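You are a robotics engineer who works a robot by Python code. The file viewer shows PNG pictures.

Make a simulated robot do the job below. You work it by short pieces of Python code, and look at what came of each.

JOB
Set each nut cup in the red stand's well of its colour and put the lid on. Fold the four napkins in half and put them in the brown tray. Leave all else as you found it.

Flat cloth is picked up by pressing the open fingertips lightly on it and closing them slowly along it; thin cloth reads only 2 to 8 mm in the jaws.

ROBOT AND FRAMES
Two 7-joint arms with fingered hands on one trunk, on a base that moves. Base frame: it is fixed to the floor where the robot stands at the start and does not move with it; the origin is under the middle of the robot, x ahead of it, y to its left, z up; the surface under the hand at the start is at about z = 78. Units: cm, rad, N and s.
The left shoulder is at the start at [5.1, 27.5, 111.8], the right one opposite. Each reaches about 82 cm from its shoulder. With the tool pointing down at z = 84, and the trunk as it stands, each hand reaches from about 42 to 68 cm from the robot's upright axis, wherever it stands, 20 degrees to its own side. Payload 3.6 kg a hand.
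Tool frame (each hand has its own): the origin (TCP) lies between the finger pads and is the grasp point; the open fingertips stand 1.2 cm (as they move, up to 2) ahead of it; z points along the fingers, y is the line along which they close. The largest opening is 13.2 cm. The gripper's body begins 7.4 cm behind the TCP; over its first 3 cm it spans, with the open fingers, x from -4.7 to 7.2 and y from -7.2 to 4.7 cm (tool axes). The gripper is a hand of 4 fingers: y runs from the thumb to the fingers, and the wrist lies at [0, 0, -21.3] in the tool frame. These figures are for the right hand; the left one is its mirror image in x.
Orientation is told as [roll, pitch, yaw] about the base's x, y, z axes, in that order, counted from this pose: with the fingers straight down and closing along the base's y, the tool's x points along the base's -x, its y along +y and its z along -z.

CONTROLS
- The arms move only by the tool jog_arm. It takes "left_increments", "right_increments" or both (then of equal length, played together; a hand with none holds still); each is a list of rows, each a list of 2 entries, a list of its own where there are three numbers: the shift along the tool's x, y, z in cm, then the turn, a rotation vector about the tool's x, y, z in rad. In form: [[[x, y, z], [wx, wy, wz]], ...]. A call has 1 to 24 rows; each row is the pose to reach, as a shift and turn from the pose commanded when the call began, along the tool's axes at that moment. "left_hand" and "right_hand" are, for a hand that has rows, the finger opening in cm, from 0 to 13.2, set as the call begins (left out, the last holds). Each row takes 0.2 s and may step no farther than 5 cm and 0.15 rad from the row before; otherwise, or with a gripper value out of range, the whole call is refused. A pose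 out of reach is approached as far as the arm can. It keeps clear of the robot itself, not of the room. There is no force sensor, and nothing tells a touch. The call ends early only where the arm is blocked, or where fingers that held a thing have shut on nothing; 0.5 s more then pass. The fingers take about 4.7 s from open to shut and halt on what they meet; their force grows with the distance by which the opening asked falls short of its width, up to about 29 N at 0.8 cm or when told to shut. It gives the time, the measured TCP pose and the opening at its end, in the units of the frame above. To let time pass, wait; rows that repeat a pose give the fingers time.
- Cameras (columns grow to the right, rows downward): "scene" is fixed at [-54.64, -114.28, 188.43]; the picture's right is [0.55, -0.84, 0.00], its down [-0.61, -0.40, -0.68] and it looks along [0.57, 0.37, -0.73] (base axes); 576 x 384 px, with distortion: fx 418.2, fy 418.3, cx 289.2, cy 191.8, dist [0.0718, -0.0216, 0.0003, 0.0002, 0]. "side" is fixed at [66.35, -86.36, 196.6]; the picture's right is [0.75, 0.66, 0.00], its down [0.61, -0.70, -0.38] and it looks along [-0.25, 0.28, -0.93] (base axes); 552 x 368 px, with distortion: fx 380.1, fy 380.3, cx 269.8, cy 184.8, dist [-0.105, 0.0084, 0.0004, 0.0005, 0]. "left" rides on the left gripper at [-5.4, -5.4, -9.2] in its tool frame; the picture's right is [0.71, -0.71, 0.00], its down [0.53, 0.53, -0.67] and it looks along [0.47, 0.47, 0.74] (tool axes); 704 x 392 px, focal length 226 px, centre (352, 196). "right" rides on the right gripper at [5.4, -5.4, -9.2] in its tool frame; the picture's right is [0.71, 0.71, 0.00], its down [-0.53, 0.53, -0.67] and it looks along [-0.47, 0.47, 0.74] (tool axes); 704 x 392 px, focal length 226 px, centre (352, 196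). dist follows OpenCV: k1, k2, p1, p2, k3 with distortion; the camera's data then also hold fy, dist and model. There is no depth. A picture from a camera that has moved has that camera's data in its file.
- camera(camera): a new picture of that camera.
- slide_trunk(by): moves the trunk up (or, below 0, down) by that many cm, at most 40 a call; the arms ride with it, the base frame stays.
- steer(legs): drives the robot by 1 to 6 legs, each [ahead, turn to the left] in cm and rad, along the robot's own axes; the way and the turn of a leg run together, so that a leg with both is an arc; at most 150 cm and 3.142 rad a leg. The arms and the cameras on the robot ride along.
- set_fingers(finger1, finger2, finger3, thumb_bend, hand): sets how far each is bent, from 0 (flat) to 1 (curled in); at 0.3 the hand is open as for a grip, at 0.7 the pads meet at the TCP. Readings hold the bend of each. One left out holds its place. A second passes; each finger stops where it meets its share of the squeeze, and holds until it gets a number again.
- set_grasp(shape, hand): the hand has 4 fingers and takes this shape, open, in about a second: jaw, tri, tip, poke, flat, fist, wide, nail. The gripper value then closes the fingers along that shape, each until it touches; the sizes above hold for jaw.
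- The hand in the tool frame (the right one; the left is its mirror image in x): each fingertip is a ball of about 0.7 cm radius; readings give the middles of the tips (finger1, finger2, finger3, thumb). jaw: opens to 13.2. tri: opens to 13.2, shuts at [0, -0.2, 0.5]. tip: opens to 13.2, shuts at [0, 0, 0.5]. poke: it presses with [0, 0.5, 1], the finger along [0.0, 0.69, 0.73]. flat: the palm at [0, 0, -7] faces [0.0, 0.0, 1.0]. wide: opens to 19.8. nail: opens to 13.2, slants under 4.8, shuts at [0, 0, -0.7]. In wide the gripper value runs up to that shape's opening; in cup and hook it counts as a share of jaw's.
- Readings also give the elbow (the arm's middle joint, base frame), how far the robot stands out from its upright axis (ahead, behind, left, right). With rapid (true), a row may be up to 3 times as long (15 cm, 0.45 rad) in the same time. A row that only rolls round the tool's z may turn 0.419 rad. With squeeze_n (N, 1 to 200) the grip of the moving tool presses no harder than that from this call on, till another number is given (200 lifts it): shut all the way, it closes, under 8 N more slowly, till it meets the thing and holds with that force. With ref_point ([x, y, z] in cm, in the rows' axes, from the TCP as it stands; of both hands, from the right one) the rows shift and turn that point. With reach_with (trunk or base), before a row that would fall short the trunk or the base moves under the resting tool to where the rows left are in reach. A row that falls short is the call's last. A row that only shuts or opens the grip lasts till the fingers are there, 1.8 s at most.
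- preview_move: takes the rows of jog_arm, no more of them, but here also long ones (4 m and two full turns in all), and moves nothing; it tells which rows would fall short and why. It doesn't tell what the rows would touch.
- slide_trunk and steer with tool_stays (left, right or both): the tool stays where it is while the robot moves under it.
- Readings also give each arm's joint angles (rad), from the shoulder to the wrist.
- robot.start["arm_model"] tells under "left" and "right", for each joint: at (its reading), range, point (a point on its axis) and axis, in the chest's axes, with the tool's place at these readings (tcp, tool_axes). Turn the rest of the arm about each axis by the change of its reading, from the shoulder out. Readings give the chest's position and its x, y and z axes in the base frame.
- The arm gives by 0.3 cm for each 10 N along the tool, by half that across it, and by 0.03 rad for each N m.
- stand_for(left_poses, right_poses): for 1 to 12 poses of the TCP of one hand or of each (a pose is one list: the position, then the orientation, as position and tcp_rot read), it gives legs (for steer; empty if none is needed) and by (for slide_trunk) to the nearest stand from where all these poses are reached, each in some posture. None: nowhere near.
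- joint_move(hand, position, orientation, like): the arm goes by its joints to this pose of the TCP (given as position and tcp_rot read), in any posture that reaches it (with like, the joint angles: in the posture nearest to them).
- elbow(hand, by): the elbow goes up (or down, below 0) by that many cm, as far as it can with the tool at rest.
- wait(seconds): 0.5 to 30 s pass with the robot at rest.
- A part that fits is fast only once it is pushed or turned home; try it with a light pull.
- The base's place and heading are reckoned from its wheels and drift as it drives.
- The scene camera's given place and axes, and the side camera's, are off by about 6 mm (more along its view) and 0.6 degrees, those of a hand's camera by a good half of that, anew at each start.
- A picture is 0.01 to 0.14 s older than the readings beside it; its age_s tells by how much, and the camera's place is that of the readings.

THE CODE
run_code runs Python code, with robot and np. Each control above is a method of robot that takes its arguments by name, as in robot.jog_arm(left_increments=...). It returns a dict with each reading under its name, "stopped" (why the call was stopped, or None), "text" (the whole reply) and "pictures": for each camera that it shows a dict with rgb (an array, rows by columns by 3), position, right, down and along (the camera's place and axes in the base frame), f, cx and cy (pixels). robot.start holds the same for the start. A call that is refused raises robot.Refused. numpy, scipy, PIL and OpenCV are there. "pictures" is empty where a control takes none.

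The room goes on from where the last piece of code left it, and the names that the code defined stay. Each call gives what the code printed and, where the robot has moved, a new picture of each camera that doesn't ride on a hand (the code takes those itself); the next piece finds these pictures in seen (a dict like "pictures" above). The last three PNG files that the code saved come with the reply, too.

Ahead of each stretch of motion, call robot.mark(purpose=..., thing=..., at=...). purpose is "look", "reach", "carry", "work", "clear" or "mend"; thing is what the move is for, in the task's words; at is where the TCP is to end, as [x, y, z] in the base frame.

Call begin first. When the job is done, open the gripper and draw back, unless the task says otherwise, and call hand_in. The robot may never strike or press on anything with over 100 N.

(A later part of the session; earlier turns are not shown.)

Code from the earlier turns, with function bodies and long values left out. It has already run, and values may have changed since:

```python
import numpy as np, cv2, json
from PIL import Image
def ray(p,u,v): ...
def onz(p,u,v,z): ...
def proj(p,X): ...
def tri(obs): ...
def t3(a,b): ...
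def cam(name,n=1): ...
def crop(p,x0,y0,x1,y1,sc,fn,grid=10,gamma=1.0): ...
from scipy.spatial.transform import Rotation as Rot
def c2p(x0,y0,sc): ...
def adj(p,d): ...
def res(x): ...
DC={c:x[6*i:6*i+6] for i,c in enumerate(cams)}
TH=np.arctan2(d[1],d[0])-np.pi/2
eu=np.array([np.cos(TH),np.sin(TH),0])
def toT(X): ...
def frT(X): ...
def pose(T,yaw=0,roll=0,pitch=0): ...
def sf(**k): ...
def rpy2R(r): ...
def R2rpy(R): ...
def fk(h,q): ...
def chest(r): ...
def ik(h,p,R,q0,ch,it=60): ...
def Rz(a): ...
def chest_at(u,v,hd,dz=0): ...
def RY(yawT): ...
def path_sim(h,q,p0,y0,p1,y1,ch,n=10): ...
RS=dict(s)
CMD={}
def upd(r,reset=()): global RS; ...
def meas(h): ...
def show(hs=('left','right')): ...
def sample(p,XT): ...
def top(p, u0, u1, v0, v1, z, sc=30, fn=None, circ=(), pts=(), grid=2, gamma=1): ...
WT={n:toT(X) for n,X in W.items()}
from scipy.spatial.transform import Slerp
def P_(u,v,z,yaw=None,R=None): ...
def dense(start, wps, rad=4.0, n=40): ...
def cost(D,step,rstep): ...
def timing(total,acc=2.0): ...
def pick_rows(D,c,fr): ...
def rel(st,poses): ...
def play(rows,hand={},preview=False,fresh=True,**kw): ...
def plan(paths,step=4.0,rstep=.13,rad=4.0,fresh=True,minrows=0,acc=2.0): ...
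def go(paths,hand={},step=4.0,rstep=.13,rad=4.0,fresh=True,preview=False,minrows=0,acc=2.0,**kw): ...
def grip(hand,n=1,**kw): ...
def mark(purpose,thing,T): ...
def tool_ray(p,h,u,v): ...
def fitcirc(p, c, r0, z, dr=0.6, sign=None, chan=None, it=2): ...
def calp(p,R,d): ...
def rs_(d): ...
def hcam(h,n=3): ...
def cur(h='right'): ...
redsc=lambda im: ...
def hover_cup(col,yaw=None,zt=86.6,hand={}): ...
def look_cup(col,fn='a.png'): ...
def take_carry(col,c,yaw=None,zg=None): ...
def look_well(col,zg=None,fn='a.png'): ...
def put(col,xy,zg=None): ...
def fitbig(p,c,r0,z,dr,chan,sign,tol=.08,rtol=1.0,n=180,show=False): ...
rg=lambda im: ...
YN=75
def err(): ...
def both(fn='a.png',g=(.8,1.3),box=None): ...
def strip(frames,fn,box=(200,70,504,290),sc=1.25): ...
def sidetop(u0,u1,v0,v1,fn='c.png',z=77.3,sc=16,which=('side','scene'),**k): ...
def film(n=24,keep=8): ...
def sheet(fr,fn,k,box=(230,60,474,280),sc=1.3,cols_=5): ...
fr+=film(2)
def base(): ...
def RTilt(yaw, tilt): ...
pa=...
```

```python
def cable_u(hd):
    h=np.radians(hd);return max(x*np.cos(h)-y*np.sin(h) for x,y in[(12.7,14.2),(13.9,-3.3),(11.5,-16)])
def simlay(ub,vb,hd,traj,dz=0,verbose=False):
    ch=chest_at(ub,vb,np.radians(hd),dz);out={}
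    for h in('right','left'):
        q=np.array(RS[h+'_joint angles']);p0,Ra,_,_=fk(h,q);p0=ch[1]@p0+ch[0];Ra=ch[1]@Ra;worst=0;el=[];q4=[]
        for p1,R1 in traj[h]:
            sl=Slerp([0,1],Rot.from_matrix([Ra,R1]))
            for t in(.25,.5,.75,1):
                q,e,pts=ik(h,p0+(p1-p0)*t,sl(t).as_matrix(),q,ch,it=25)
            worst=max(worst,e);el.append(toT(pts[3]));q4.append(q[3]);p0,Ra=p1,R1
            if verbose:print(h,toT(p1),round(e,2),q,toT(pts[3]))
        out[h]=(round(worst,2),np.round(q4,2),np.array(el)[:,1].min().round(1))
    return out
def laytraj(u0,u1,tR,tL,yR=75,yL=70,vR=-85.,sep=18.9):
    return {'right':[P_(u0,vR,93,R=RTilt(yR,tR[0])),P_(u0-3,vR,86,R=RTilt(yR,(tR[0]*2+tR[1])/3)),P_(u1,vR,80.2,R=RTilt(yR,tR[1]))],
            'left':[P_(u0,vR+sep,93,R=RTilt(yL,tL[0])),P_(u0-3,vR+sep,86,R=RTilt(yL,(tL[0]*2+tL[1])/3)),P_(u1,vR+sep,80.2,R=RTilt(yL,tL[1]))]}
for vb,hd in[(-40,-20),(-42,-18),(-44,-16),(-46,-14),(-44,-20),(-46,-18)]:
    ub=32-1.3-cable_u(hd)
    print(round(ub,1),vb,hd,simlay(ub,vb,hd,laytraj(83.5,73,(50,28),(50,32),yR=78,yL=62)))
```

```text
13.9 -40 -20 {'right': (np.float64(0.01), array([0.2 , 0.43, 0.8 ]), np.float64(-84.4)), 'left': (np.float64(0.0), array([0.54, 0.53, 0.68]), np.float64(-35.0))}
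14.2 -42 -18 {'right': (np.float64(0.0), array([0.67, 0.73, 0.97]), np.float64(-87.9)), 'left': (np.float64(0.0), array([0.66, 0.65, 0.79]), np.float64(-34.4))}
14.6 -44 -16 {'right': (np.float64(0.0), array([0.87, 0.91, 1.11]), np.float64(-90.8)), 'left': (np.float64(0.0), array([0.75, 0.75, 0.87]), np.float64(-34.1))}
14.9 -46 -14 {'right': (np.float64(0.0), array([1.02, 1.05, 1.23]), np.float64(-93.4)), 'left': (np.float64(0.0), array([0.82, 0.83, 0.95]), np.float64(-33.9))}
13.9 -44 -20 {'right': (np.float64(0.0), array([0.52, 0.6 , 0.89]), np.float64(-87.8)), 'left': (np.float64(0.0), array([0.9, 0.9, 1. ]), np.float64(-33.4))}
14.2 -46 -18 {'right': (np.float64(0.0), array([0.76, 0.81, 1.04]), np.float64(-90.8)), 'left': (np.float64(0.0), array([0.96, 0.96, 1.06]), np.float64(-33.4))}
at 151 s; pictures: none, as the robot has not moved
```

```python
def vlegs(tgt,d,pre=0.0):
    # reverse by d (turning by pre degrees on the way), turn, then one arc to the target (u,v,heading)
    u,v,h=base();h=np.radians(h);pre=np.radians(pre)
    ch_=d*(np.sinc(pre/2/np.pi));u-=ch_*np.cos(h+pre/2);v-=ch_*np.sin(h+pre/2);h+=pre
    du,dv=tgt[0]-u,tgt[1]-v;c=np.arctan2(dv,du);h1=np.radians(tgt[2]);h0=2*c-h1;a=h1-h0
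    L=np.hypot(du,dv)/np.sinc(a/2/np.pi)
    print('cusp',round(u,1),round(v,1),'h0',round(np.degrees(h0),1),'arc',round(L,1),round(np.degrees(a),1))
    return [[float(-d),float(pre)],[0.,float(h0-h)],[float(L),float(a)]]
def held_state():
    return {h:meas(h) for h in('left','right')}
legs=vlegs((13.5,-42,-20),22);print(legs)
r=upd(robot.steer(legs=legs),('left','right'));show();print(r['text'].split('\n')[0])
ps=both()
```

```text
cusp -9.6 -21.1 h0 -64.4 arc 31.9 44.4
[[-22.0, 0.0], [0.0, -1.1956486125163714], [31.93601342526105, 0.7744402057096429]]
t 160.6 base [ 13.65 -42.41] -18.3 chest [-8.72, -44.38, 109.42] [0.6641, -0.7458, -0.0517]
left [ 65.54 -39.02 100.99] [-11.8    0.    52.09] w 0.92 elbow [ 56.6   -8.48 116.4 ] q [1.546, 1.044, -1.07, 1.845, -1.517, 1.602, 0.801]
right [ 58.14 -56.45 100.94] [-11.69   0.    52.2 ] w 0.99 elbow [ 39.28 -78.11 118.5 ] q [1.812, 0.41, -1.21, 1.445, -1.573, 1.71, 1.744]
clock: 160.6
at 161 s; pictures: scene, side, a.png
```

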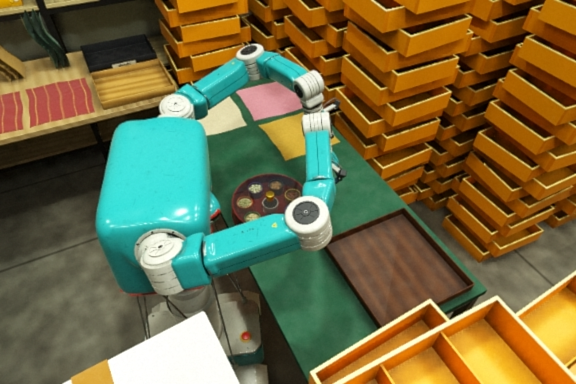

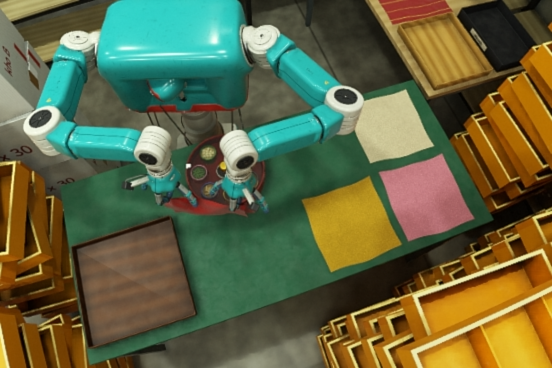

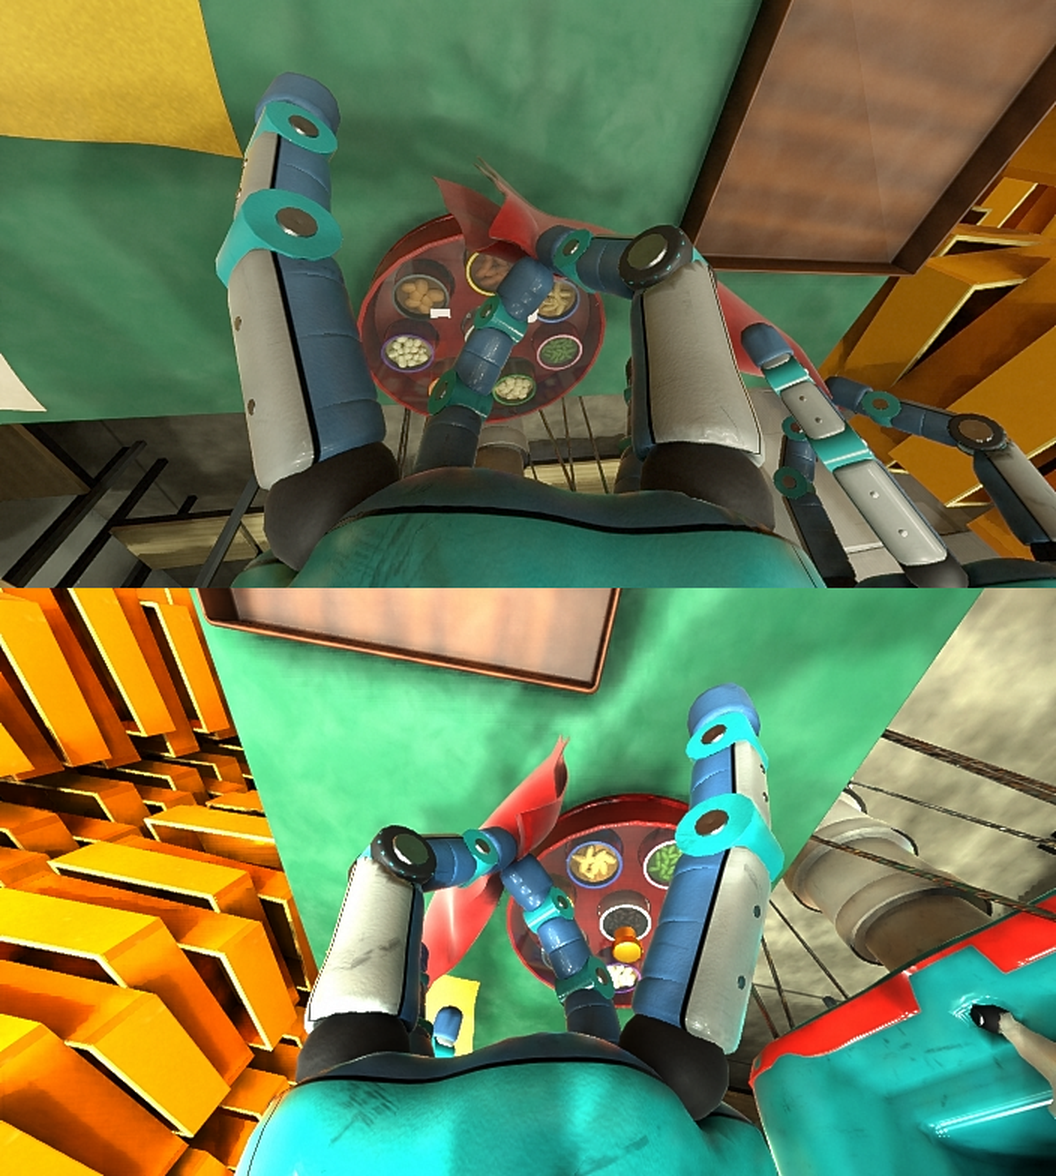

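```python
ps=[hcam('left',2),hcam('right',2)]
tr=[tuple(WT[k][:2]) for k in('tr_NL','tr_FL','tr_FR','tr_NR')]
ims=[top(p,50,92,-98,-54,z,18,None,pts=tr,grid=2,gamma=g) for p,z,g in zip(ps,(80.6,80.2),(.8,1.3))]
Image.fromarray(np.hstack(ims)).save('b.png')
for z in (79.8,80.2,80.6):print(z,toT(onz(ps[1],*c2p(0,0,1.5)(598,693-588),z)),toT(onz(ps[1],*c2p(0,0,1.5)(205,624-588),z)),toT(onz(ps[0],*c2p(0,0,1.5)(917,274),z)))
```

```text
79.8 [ 56.03 -60.83  79.8 ] [ 89.28 -61.01  79.8 ] [ 55.6  -95.53  79.8 ]
80.2 [ 56.05 -60.86  80.2 ] [ 88.88 -61.03  80.2 ] [ 55.8  -94.77  80.2 ]
80.6 [ 56.07 -60.89  80.6 ] [ 88.47 -61.06  80.6 ] [ 56.01 -94.02  80.6 ]
at 162 s; pictures: b.png
```

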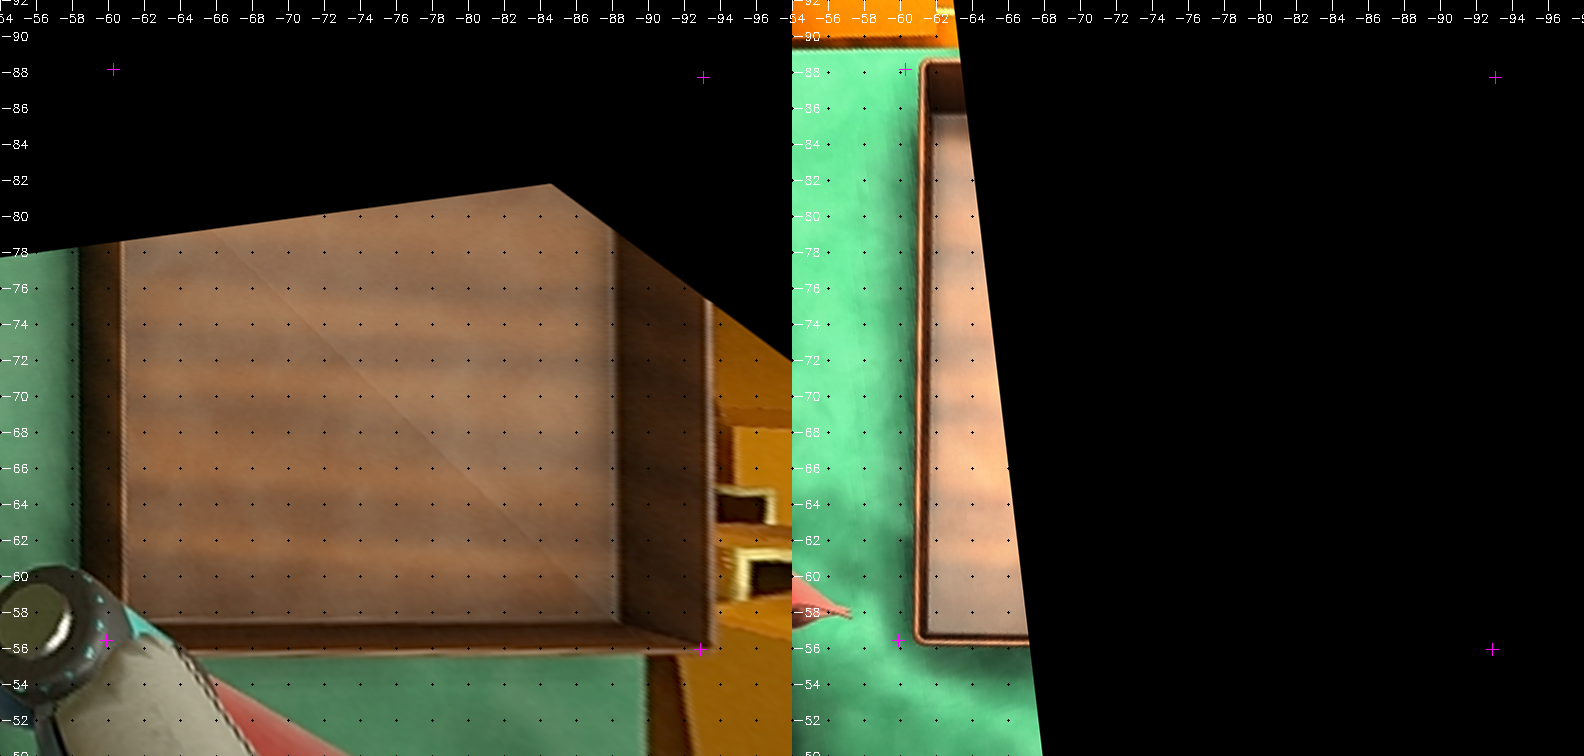

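```python
SEP=float(np.linalg.norm(meas('left')[0]-meas('right')[0]));print(SEP)
vR=-84.0;vL=vR+SEP;DZL=.3
pa={'right':[P_(79,vR+4,97.5,R=RTilt(74,44)),P_(83.5,vR,92,R=RTilt(78,50))],'left':[P_(80.2,vL+4,97.5+DZL,R=RTilt(63,44)),P_(83.5,vL,92+DZL,R=RTilt(65,50))]}
lay={'right':[P_(82.2,vR,88.3,R=RTilt(78,46)),P_(78.5,vR,84.6,R=RTilt(78,38)),P_(74.5,vR,81.4,R=RTilt(78,30))],
     'left':[P_(82.2,vL,88.3+DZL,R=RTilt(65,46)),P_(78.5,vL,84.6+DZL,R=RTilt(66,39)),P_(74.5,vL,81.4+DZL,R=RTilt(67,32))]}
r=go({h:pa[h]+lay[h] for h in pa},preview=True)
if 'every row' in r['text']:
    def plan2(paths,step=3.0,rstep=.13,rad=4.0,fresh=True,acc=3.0):
        # both hands on one clock, so that their distance keeps
        D={h:dense(meas(h) if fresh else CMD[h],w,rad) for h,w in paths.items()}
        c=np.maximum(*[cost(D[h],step,rstep) for h in D]);fr=timing(c.sum(),acc)
        return {h:pick_rows(D[h],c,fr) for h in D}
    rows=plan2(pa);print(len(rows['left']),[round(float(np.linalg.norm(a[0]-b[0])),2) for a,b in zip(rows['left'],rows['right'])])
    play(rows);show();ps=both()
    crop(cam('side',3),50,170,250,350,5,'b.png',gamma=.8);crop(cam('scene',3),300,140,480,320,5,'c.png',gamma=.8)
```

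```text
18.942148769345042
every row is in reach
16 [18.91, 18.86, 18.79, 18.74, 18.71, 18.69, 18.69, 18.71, 18.75, 18.8, 18.89, 19.01, 18.98, 18.95, 18.94, 18.94]
t 165.9 base [ 13.65 -42.4 ] -18.3 chest [-8.68, -44.43, 109.42] [0.6642, -0.7457, -0.0523]
left [ 83.48 -65.03  92.31] [-49.96   0.11  64.87] w 0.92 elbow [ 54.41 -32.9  108.41] q [1.56, 0.201, -1.288, 0.745, -2.327, 0.901, 0.998]
right [ 83.54 -84.    91.9 ] [-50.02  -0.11  77.76] w 0.99 elbow [ 38.7  -81.92 108.61] q [1.501, 0.44, -1.319, 0.623, -2.009, 0.682, 0.597]
at 168 s; pictures: scene, side, a.png, b.png, c.png
```

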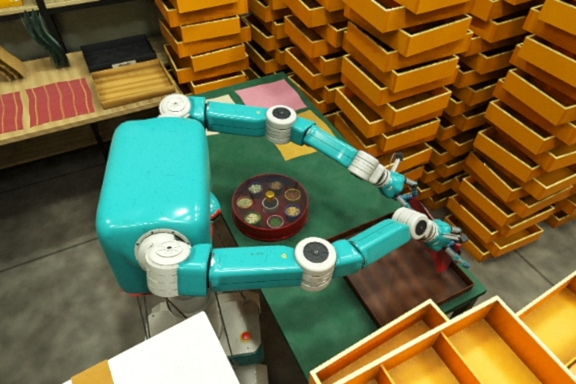

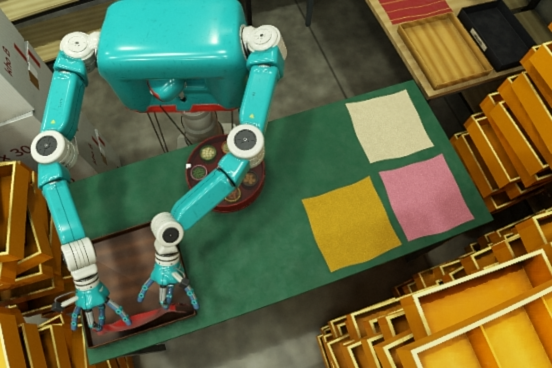

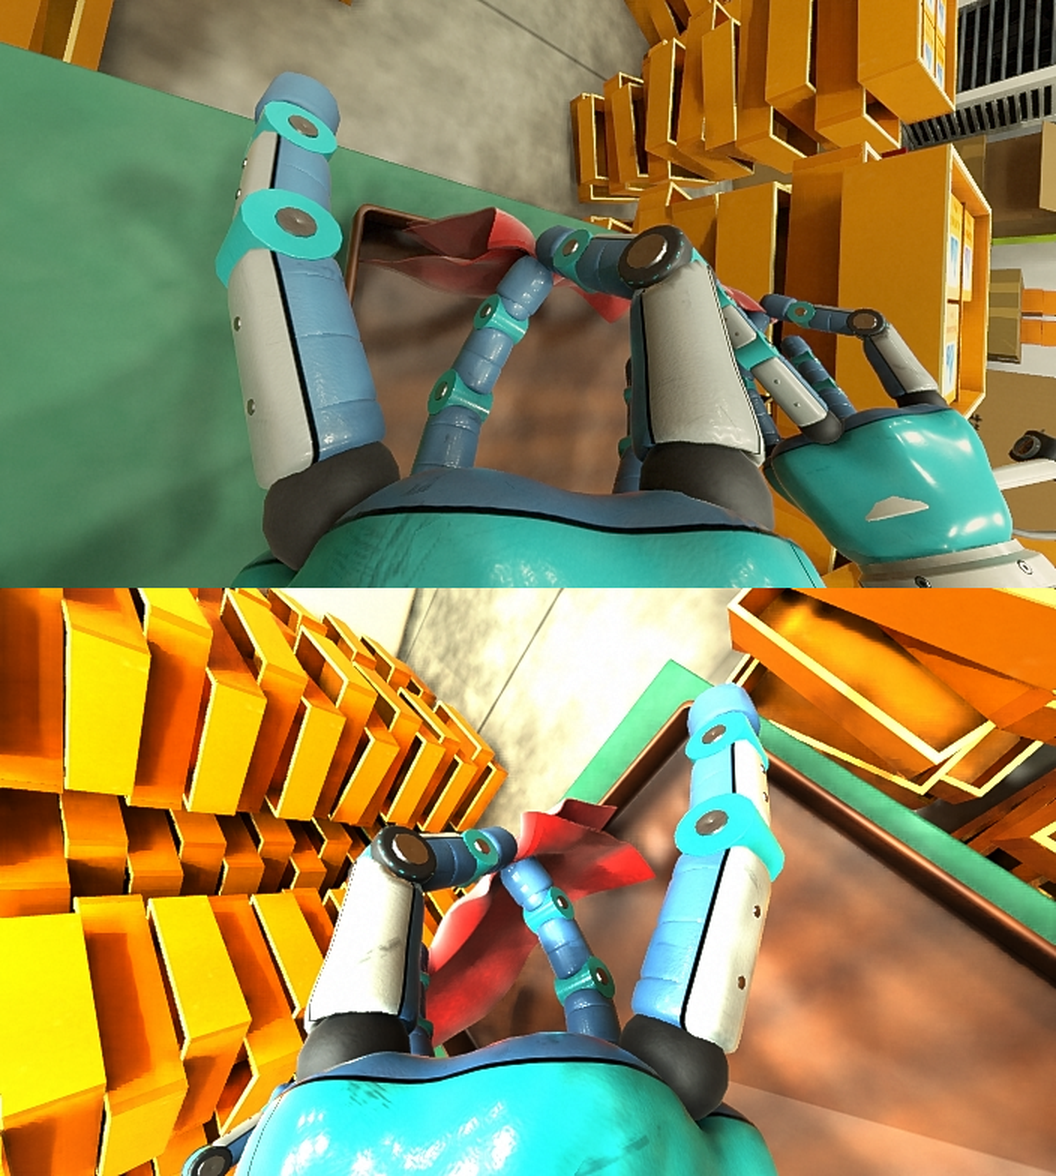

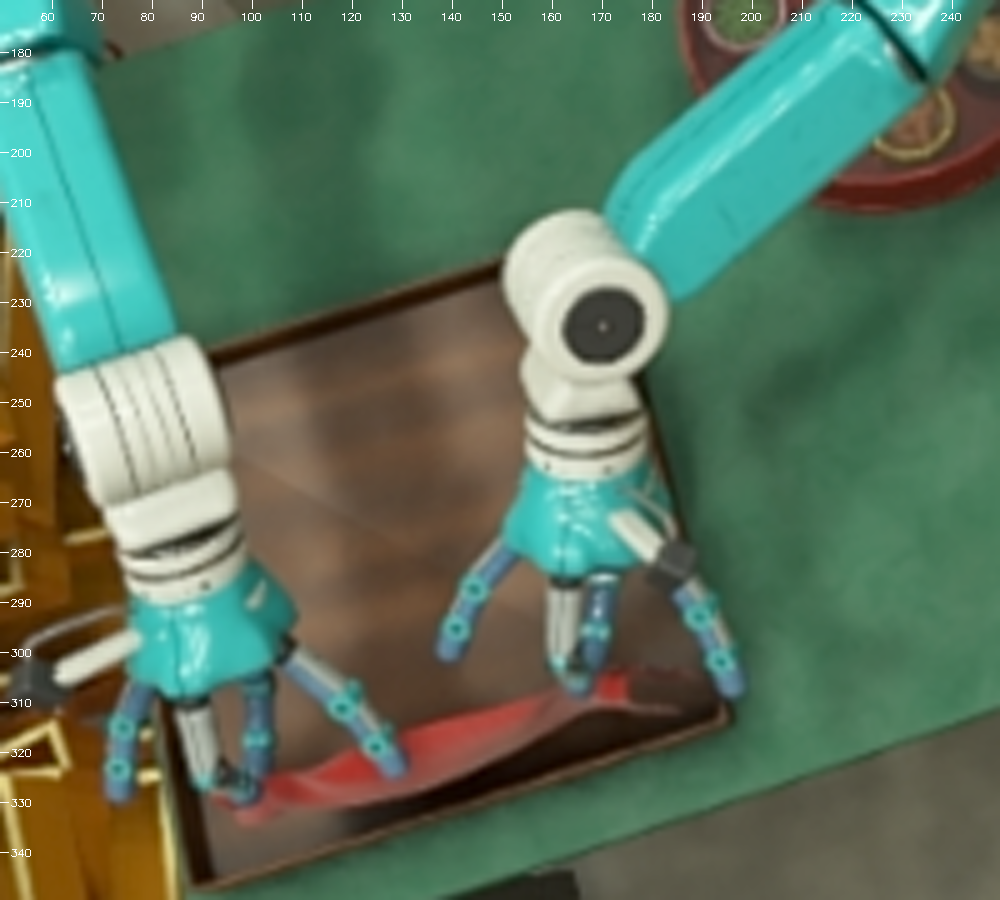

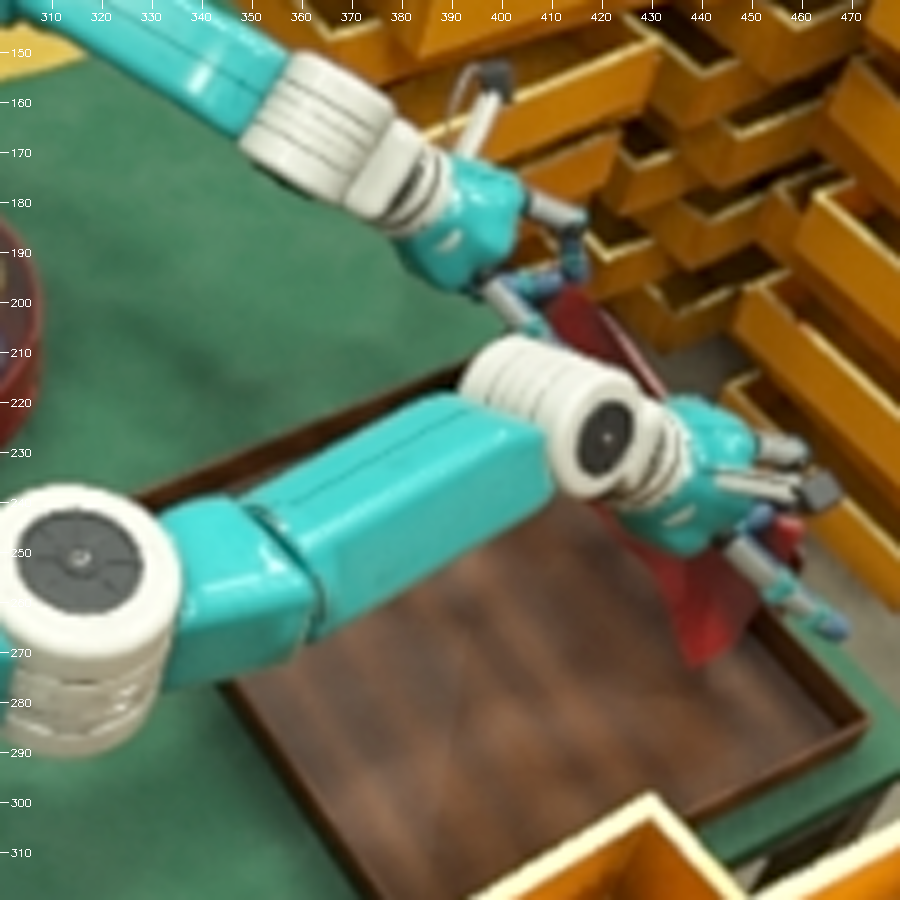

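```python
ps=[hcam('left',1),hcam('right',1)];sdp=adj(cam('side',3),DC['side']);scp=adj(cam('scene',3),DC['scene'])
h15=c2p(0,0,1.5);cs=c2p(50,170,5);cc_=c2p(300,140,5)
sh=frT([0,-.8,0])
def shifted(p):
    q=dict(p);q['position']=p['position']+sh;return q
for nm,o in[('nearR',[(ps[1],*h15(654,290)),(shifted(scp),*cc_(698,667)),(ps[0],*h15(615,322))]),('nearR2',[(ps[1],*h15(654,290)),(shifted(scp),*cc_(698,667))]),('farR',[(ps[1],*h15(617,218)),(shifted(sdp),*cs(245,826))]),
            ('nearL',[(ps[0],*h15(356,262)),(shifted(sdp),*cs(685,672))]),('farL',[(ps[0],*h15(403,229)),(shifted(sdp),*cs(680,711))])]:
    X,e=tri(o);print(nm,toT(X),e)
for z in(80,81,82,83):print(z,toT(onz(ps[0],*h15(356,262),z)),toT(onz(ps[0],*h15(403,229),z)),toT(onz(ps[1],*h15(654,290),z)),toT(onz(ps[1],*h15(617,218),z)))
crop(ps[0],200,100,440,260,6,'a.png',gamma=.6);crop(ps[1],260,100,500,320,5,'b.png',gamma=1);
```

```text
nearR [ 82.5  -85.21  78.42] [0.5, 0.66, 0.2]
nearR2 [ 82.4  -85.38  78.93] [0.57, 0.57]
farR [ 85.46 -87.6   85.59] [0.57, 0.57]
nearL [ 84.49 -61.82  81.3 ] [0.88, 0.88]
farL [ 86.72 -63.6   80.15] [0.14, 0.14]
80 [ 84.25 -61.12  80.  ] [ 86.75 -63.48  80.  ] [ 82.05 -85.02  80.  ] [ 87.1  -86.68  80.  ]
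81 [ 84.18 -61.03  81.  ] [ 86.57 -63.28  81.  ] [ 81.91 -85.2   81.  ] [ 86.73 -86.78  81.  ]
82 [ 84.11 -60.93  82.  ] [ 86.39 -63.08  82.  ] [ 81.76 -85.37  82.  ] [ 86.36 -86.87  82.  ]
83 [ 84.04 -60.84  83.  ] [ 86.2  -62.88  83.  ] [ 81.62 -85.54  83.  ] [ 85.98 -86.97  83.  ]
at 168 s; pictures: a.png, b.png
```

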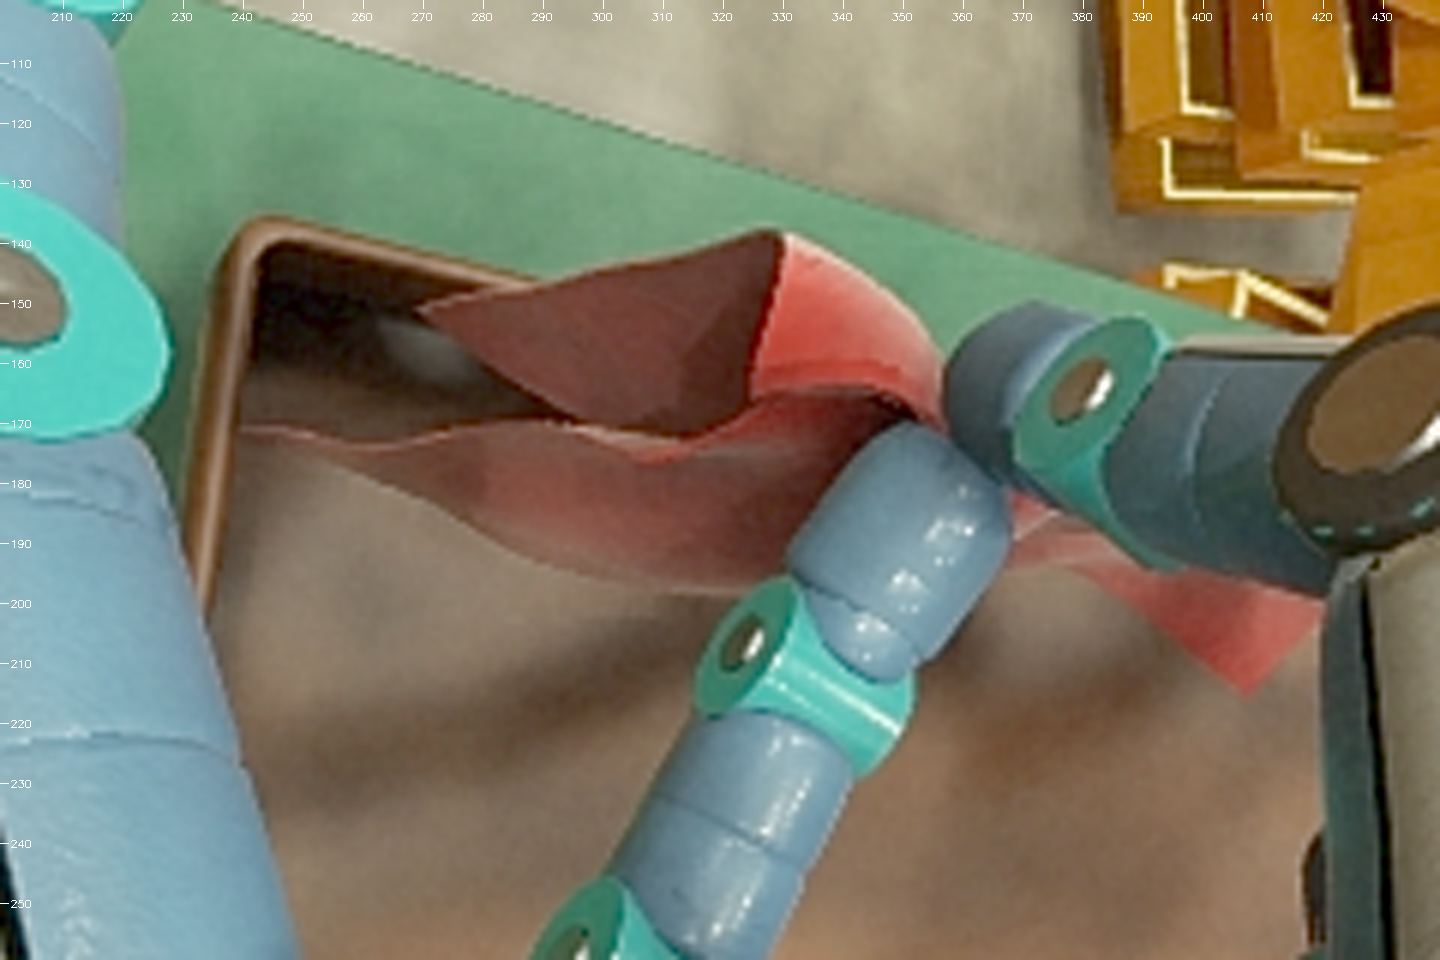

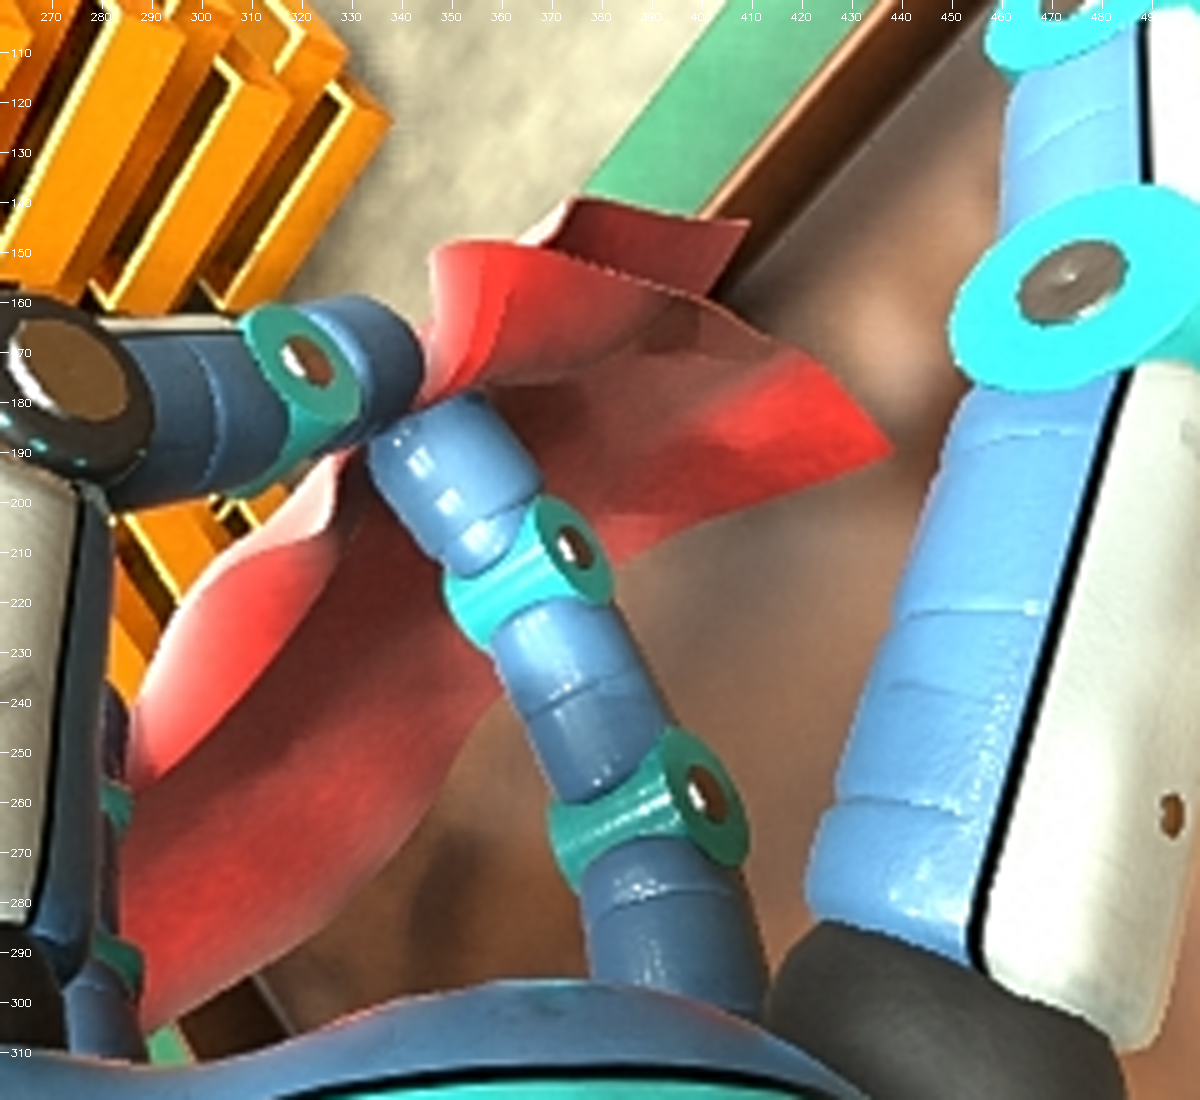

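```python
def laypath(u0,z0,vR,tR=(50,25),tL=(50,30),yR=78,yL=66,du=12.2,zf=81.9,dv=(-1.2,-1.0,-.7)):
    out={}
    for h,t,y,o,dz in(('right',tR,yR,0,0),('left',tL,yL,SEP,DZL)):
        out[h]=[P_(u0-3.3,vR+o+dv[0],z0-2.3+dz,R=RTilt(y,t[0]+(t[1]-t[0])*.25)),P_(u0-8.4,vR+o+dv[1],z0-7.3+dz,R=RTilt(y,t[0]+(t[1]-t[0])*.7)),P_(u0-du,vR+o+dv[2],zf+dz,R=RTilt(y,t[1]))]
    return out
lay=laypath(83.5,92,-84.0)
r=go(lay,preview=True)
if 'every row' in r['text']:
    play(plan2(lay,step=1.6,rad=2,acc=2));show();ps=both()
    crop(cam('side',3),50,170,250,350,5,'b.png',gamma=.8);crop(cam('scene',3),300,140,480,320,5,'c.png',gamma=.8)
```

```text
every row is in reach
t 171.2 base [ 13.65 -42.41] -18.3 chest [-8.7, -44.41, 109.42] [0.6642, -0.7458, -0.0521]
left [ 71.34 -65.77  82.2 ] [-30.19  -0.11  66.07] w 0.92 elbow [ 53.19 -33.98 104.81] q [1.464, 0.122, -1.297, 0.909, -2.201, 1.168, 1.086]
right [ 71.2  -84.73  82.01] [-24.87   0.11  78.33] w 0.99 elbow [ 34.55 -88.95 106.9 ] q [1.374, 0.668, -1.346, 1.042, -1.848, 1.018, 0.614]
at 173 s; pictures: scene, side, a.png, b.png, c.png
```

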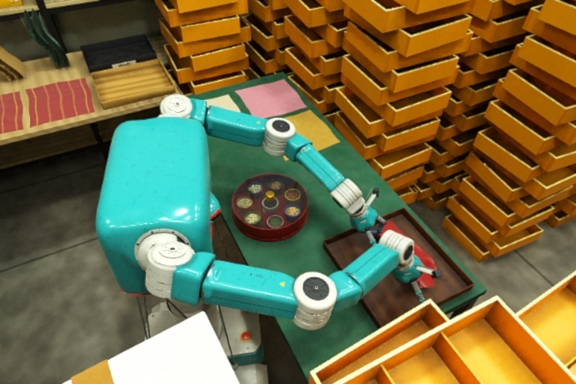

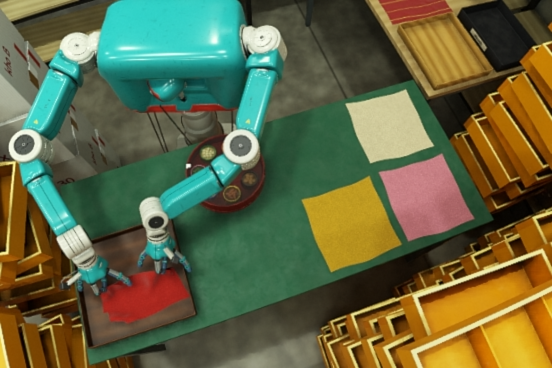

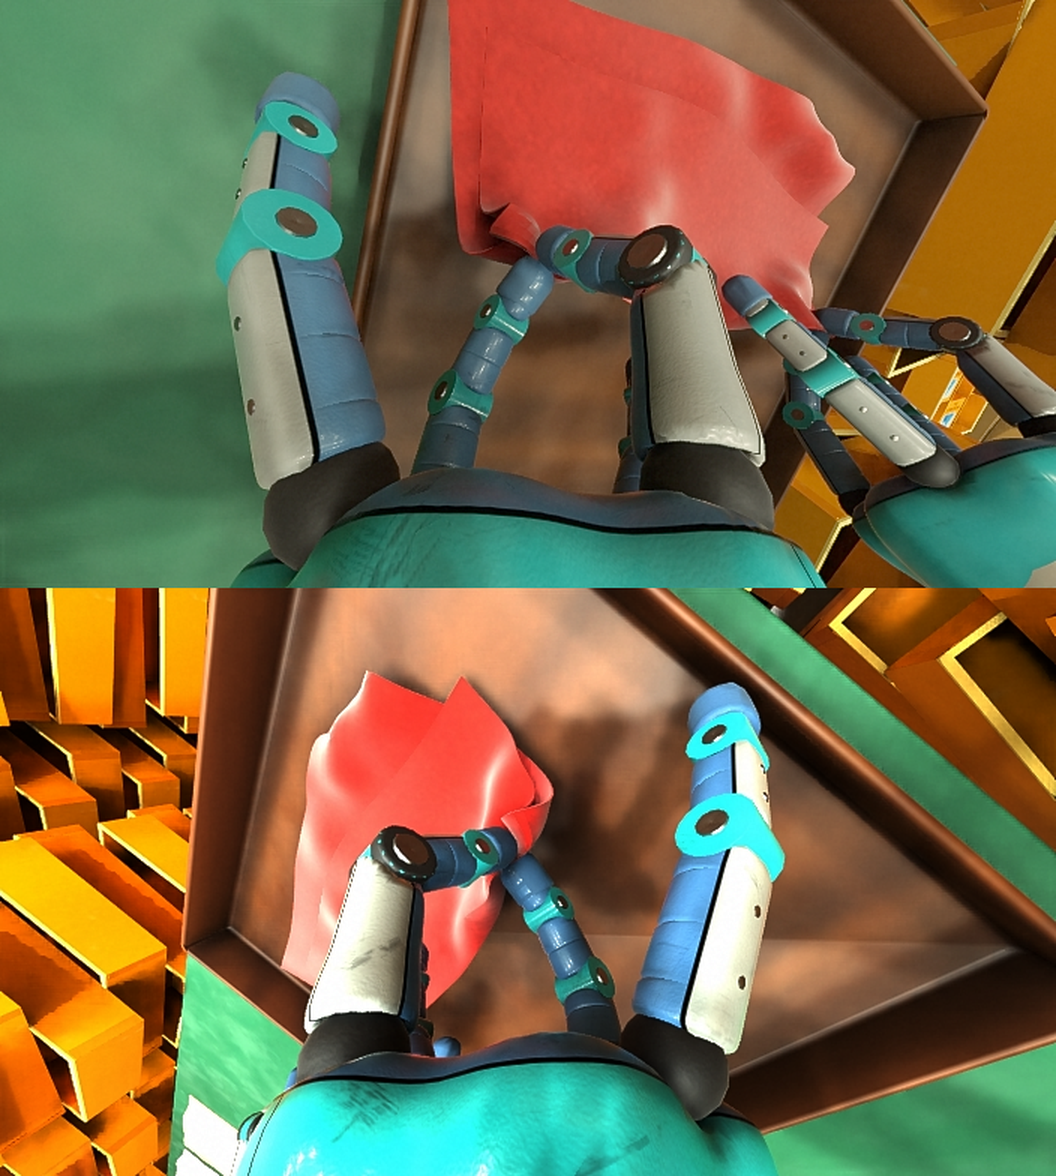

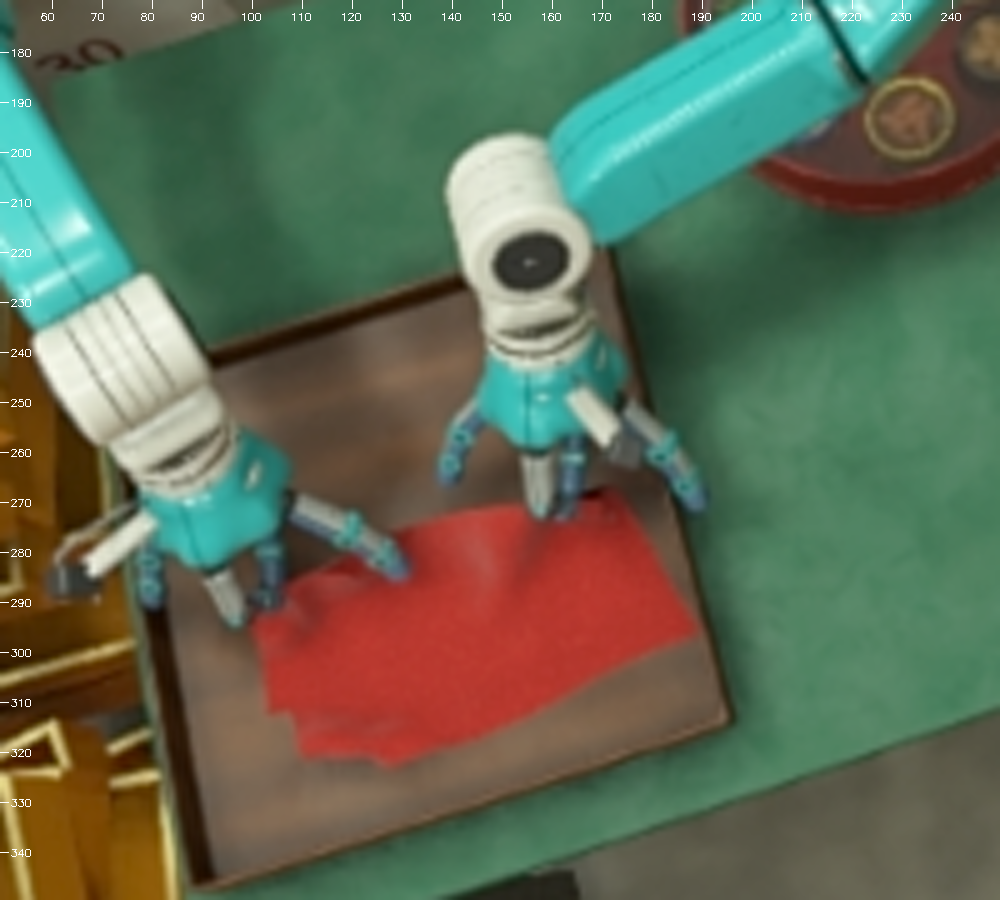

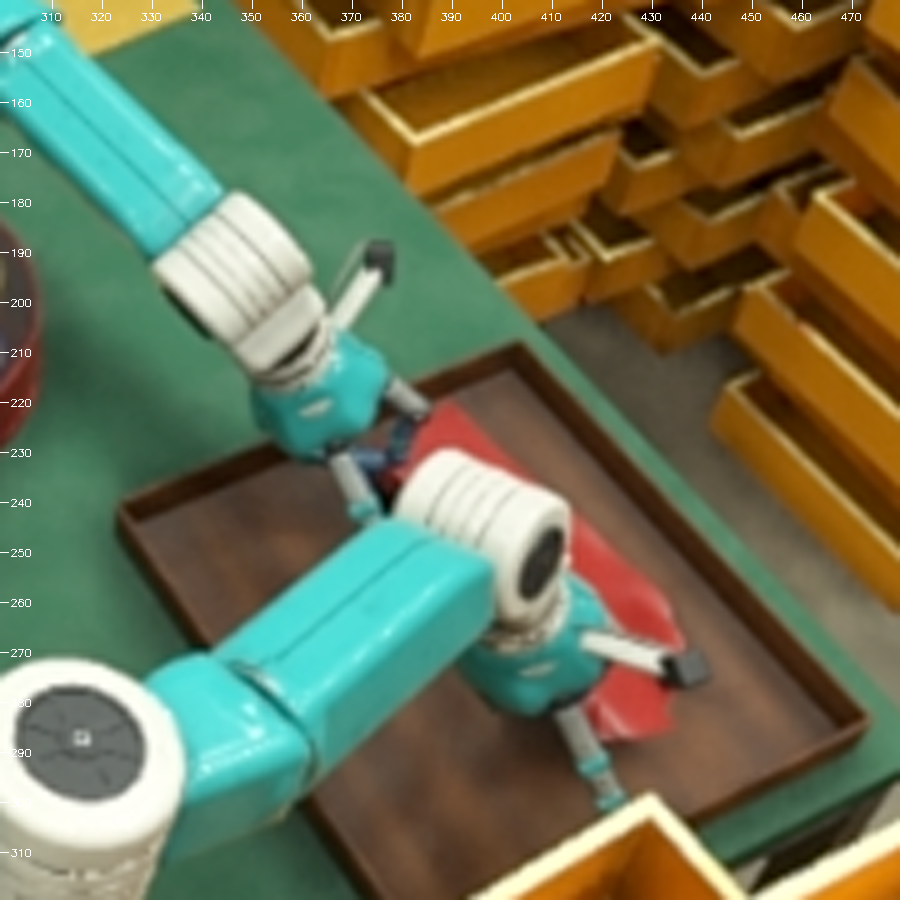

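```python
ps=[hcam('left',3),hcam('right',3)]
tp=[tuple(cur(h)[:2]) for h in('left','right')]
ims=[top(p,64,90,-92,-60,z,26,None,pts=tp,grid=2,gamma=g) for p,z,g in zip(ps,(78.5,78.2),(1.,1.3))]
Image.fromarray(np.hstack(ims)).save('a.png')
def enh(im):
    g=im.astype(np.float32).mean(2);d=g-cv2.GaussianBlur(g,(0,0),6)
    return np.clip(im*.6+40+d[...,None]*9,0,255).astype(np.uint8)
Image.fromarray(np.hstack([enh(i) for i in ims])).save('b.png')
sidetop(54,90,-96,-58,z=78,sc=20)
```

```text
at 175 s; pictures: a.png, b.png, c.png
```

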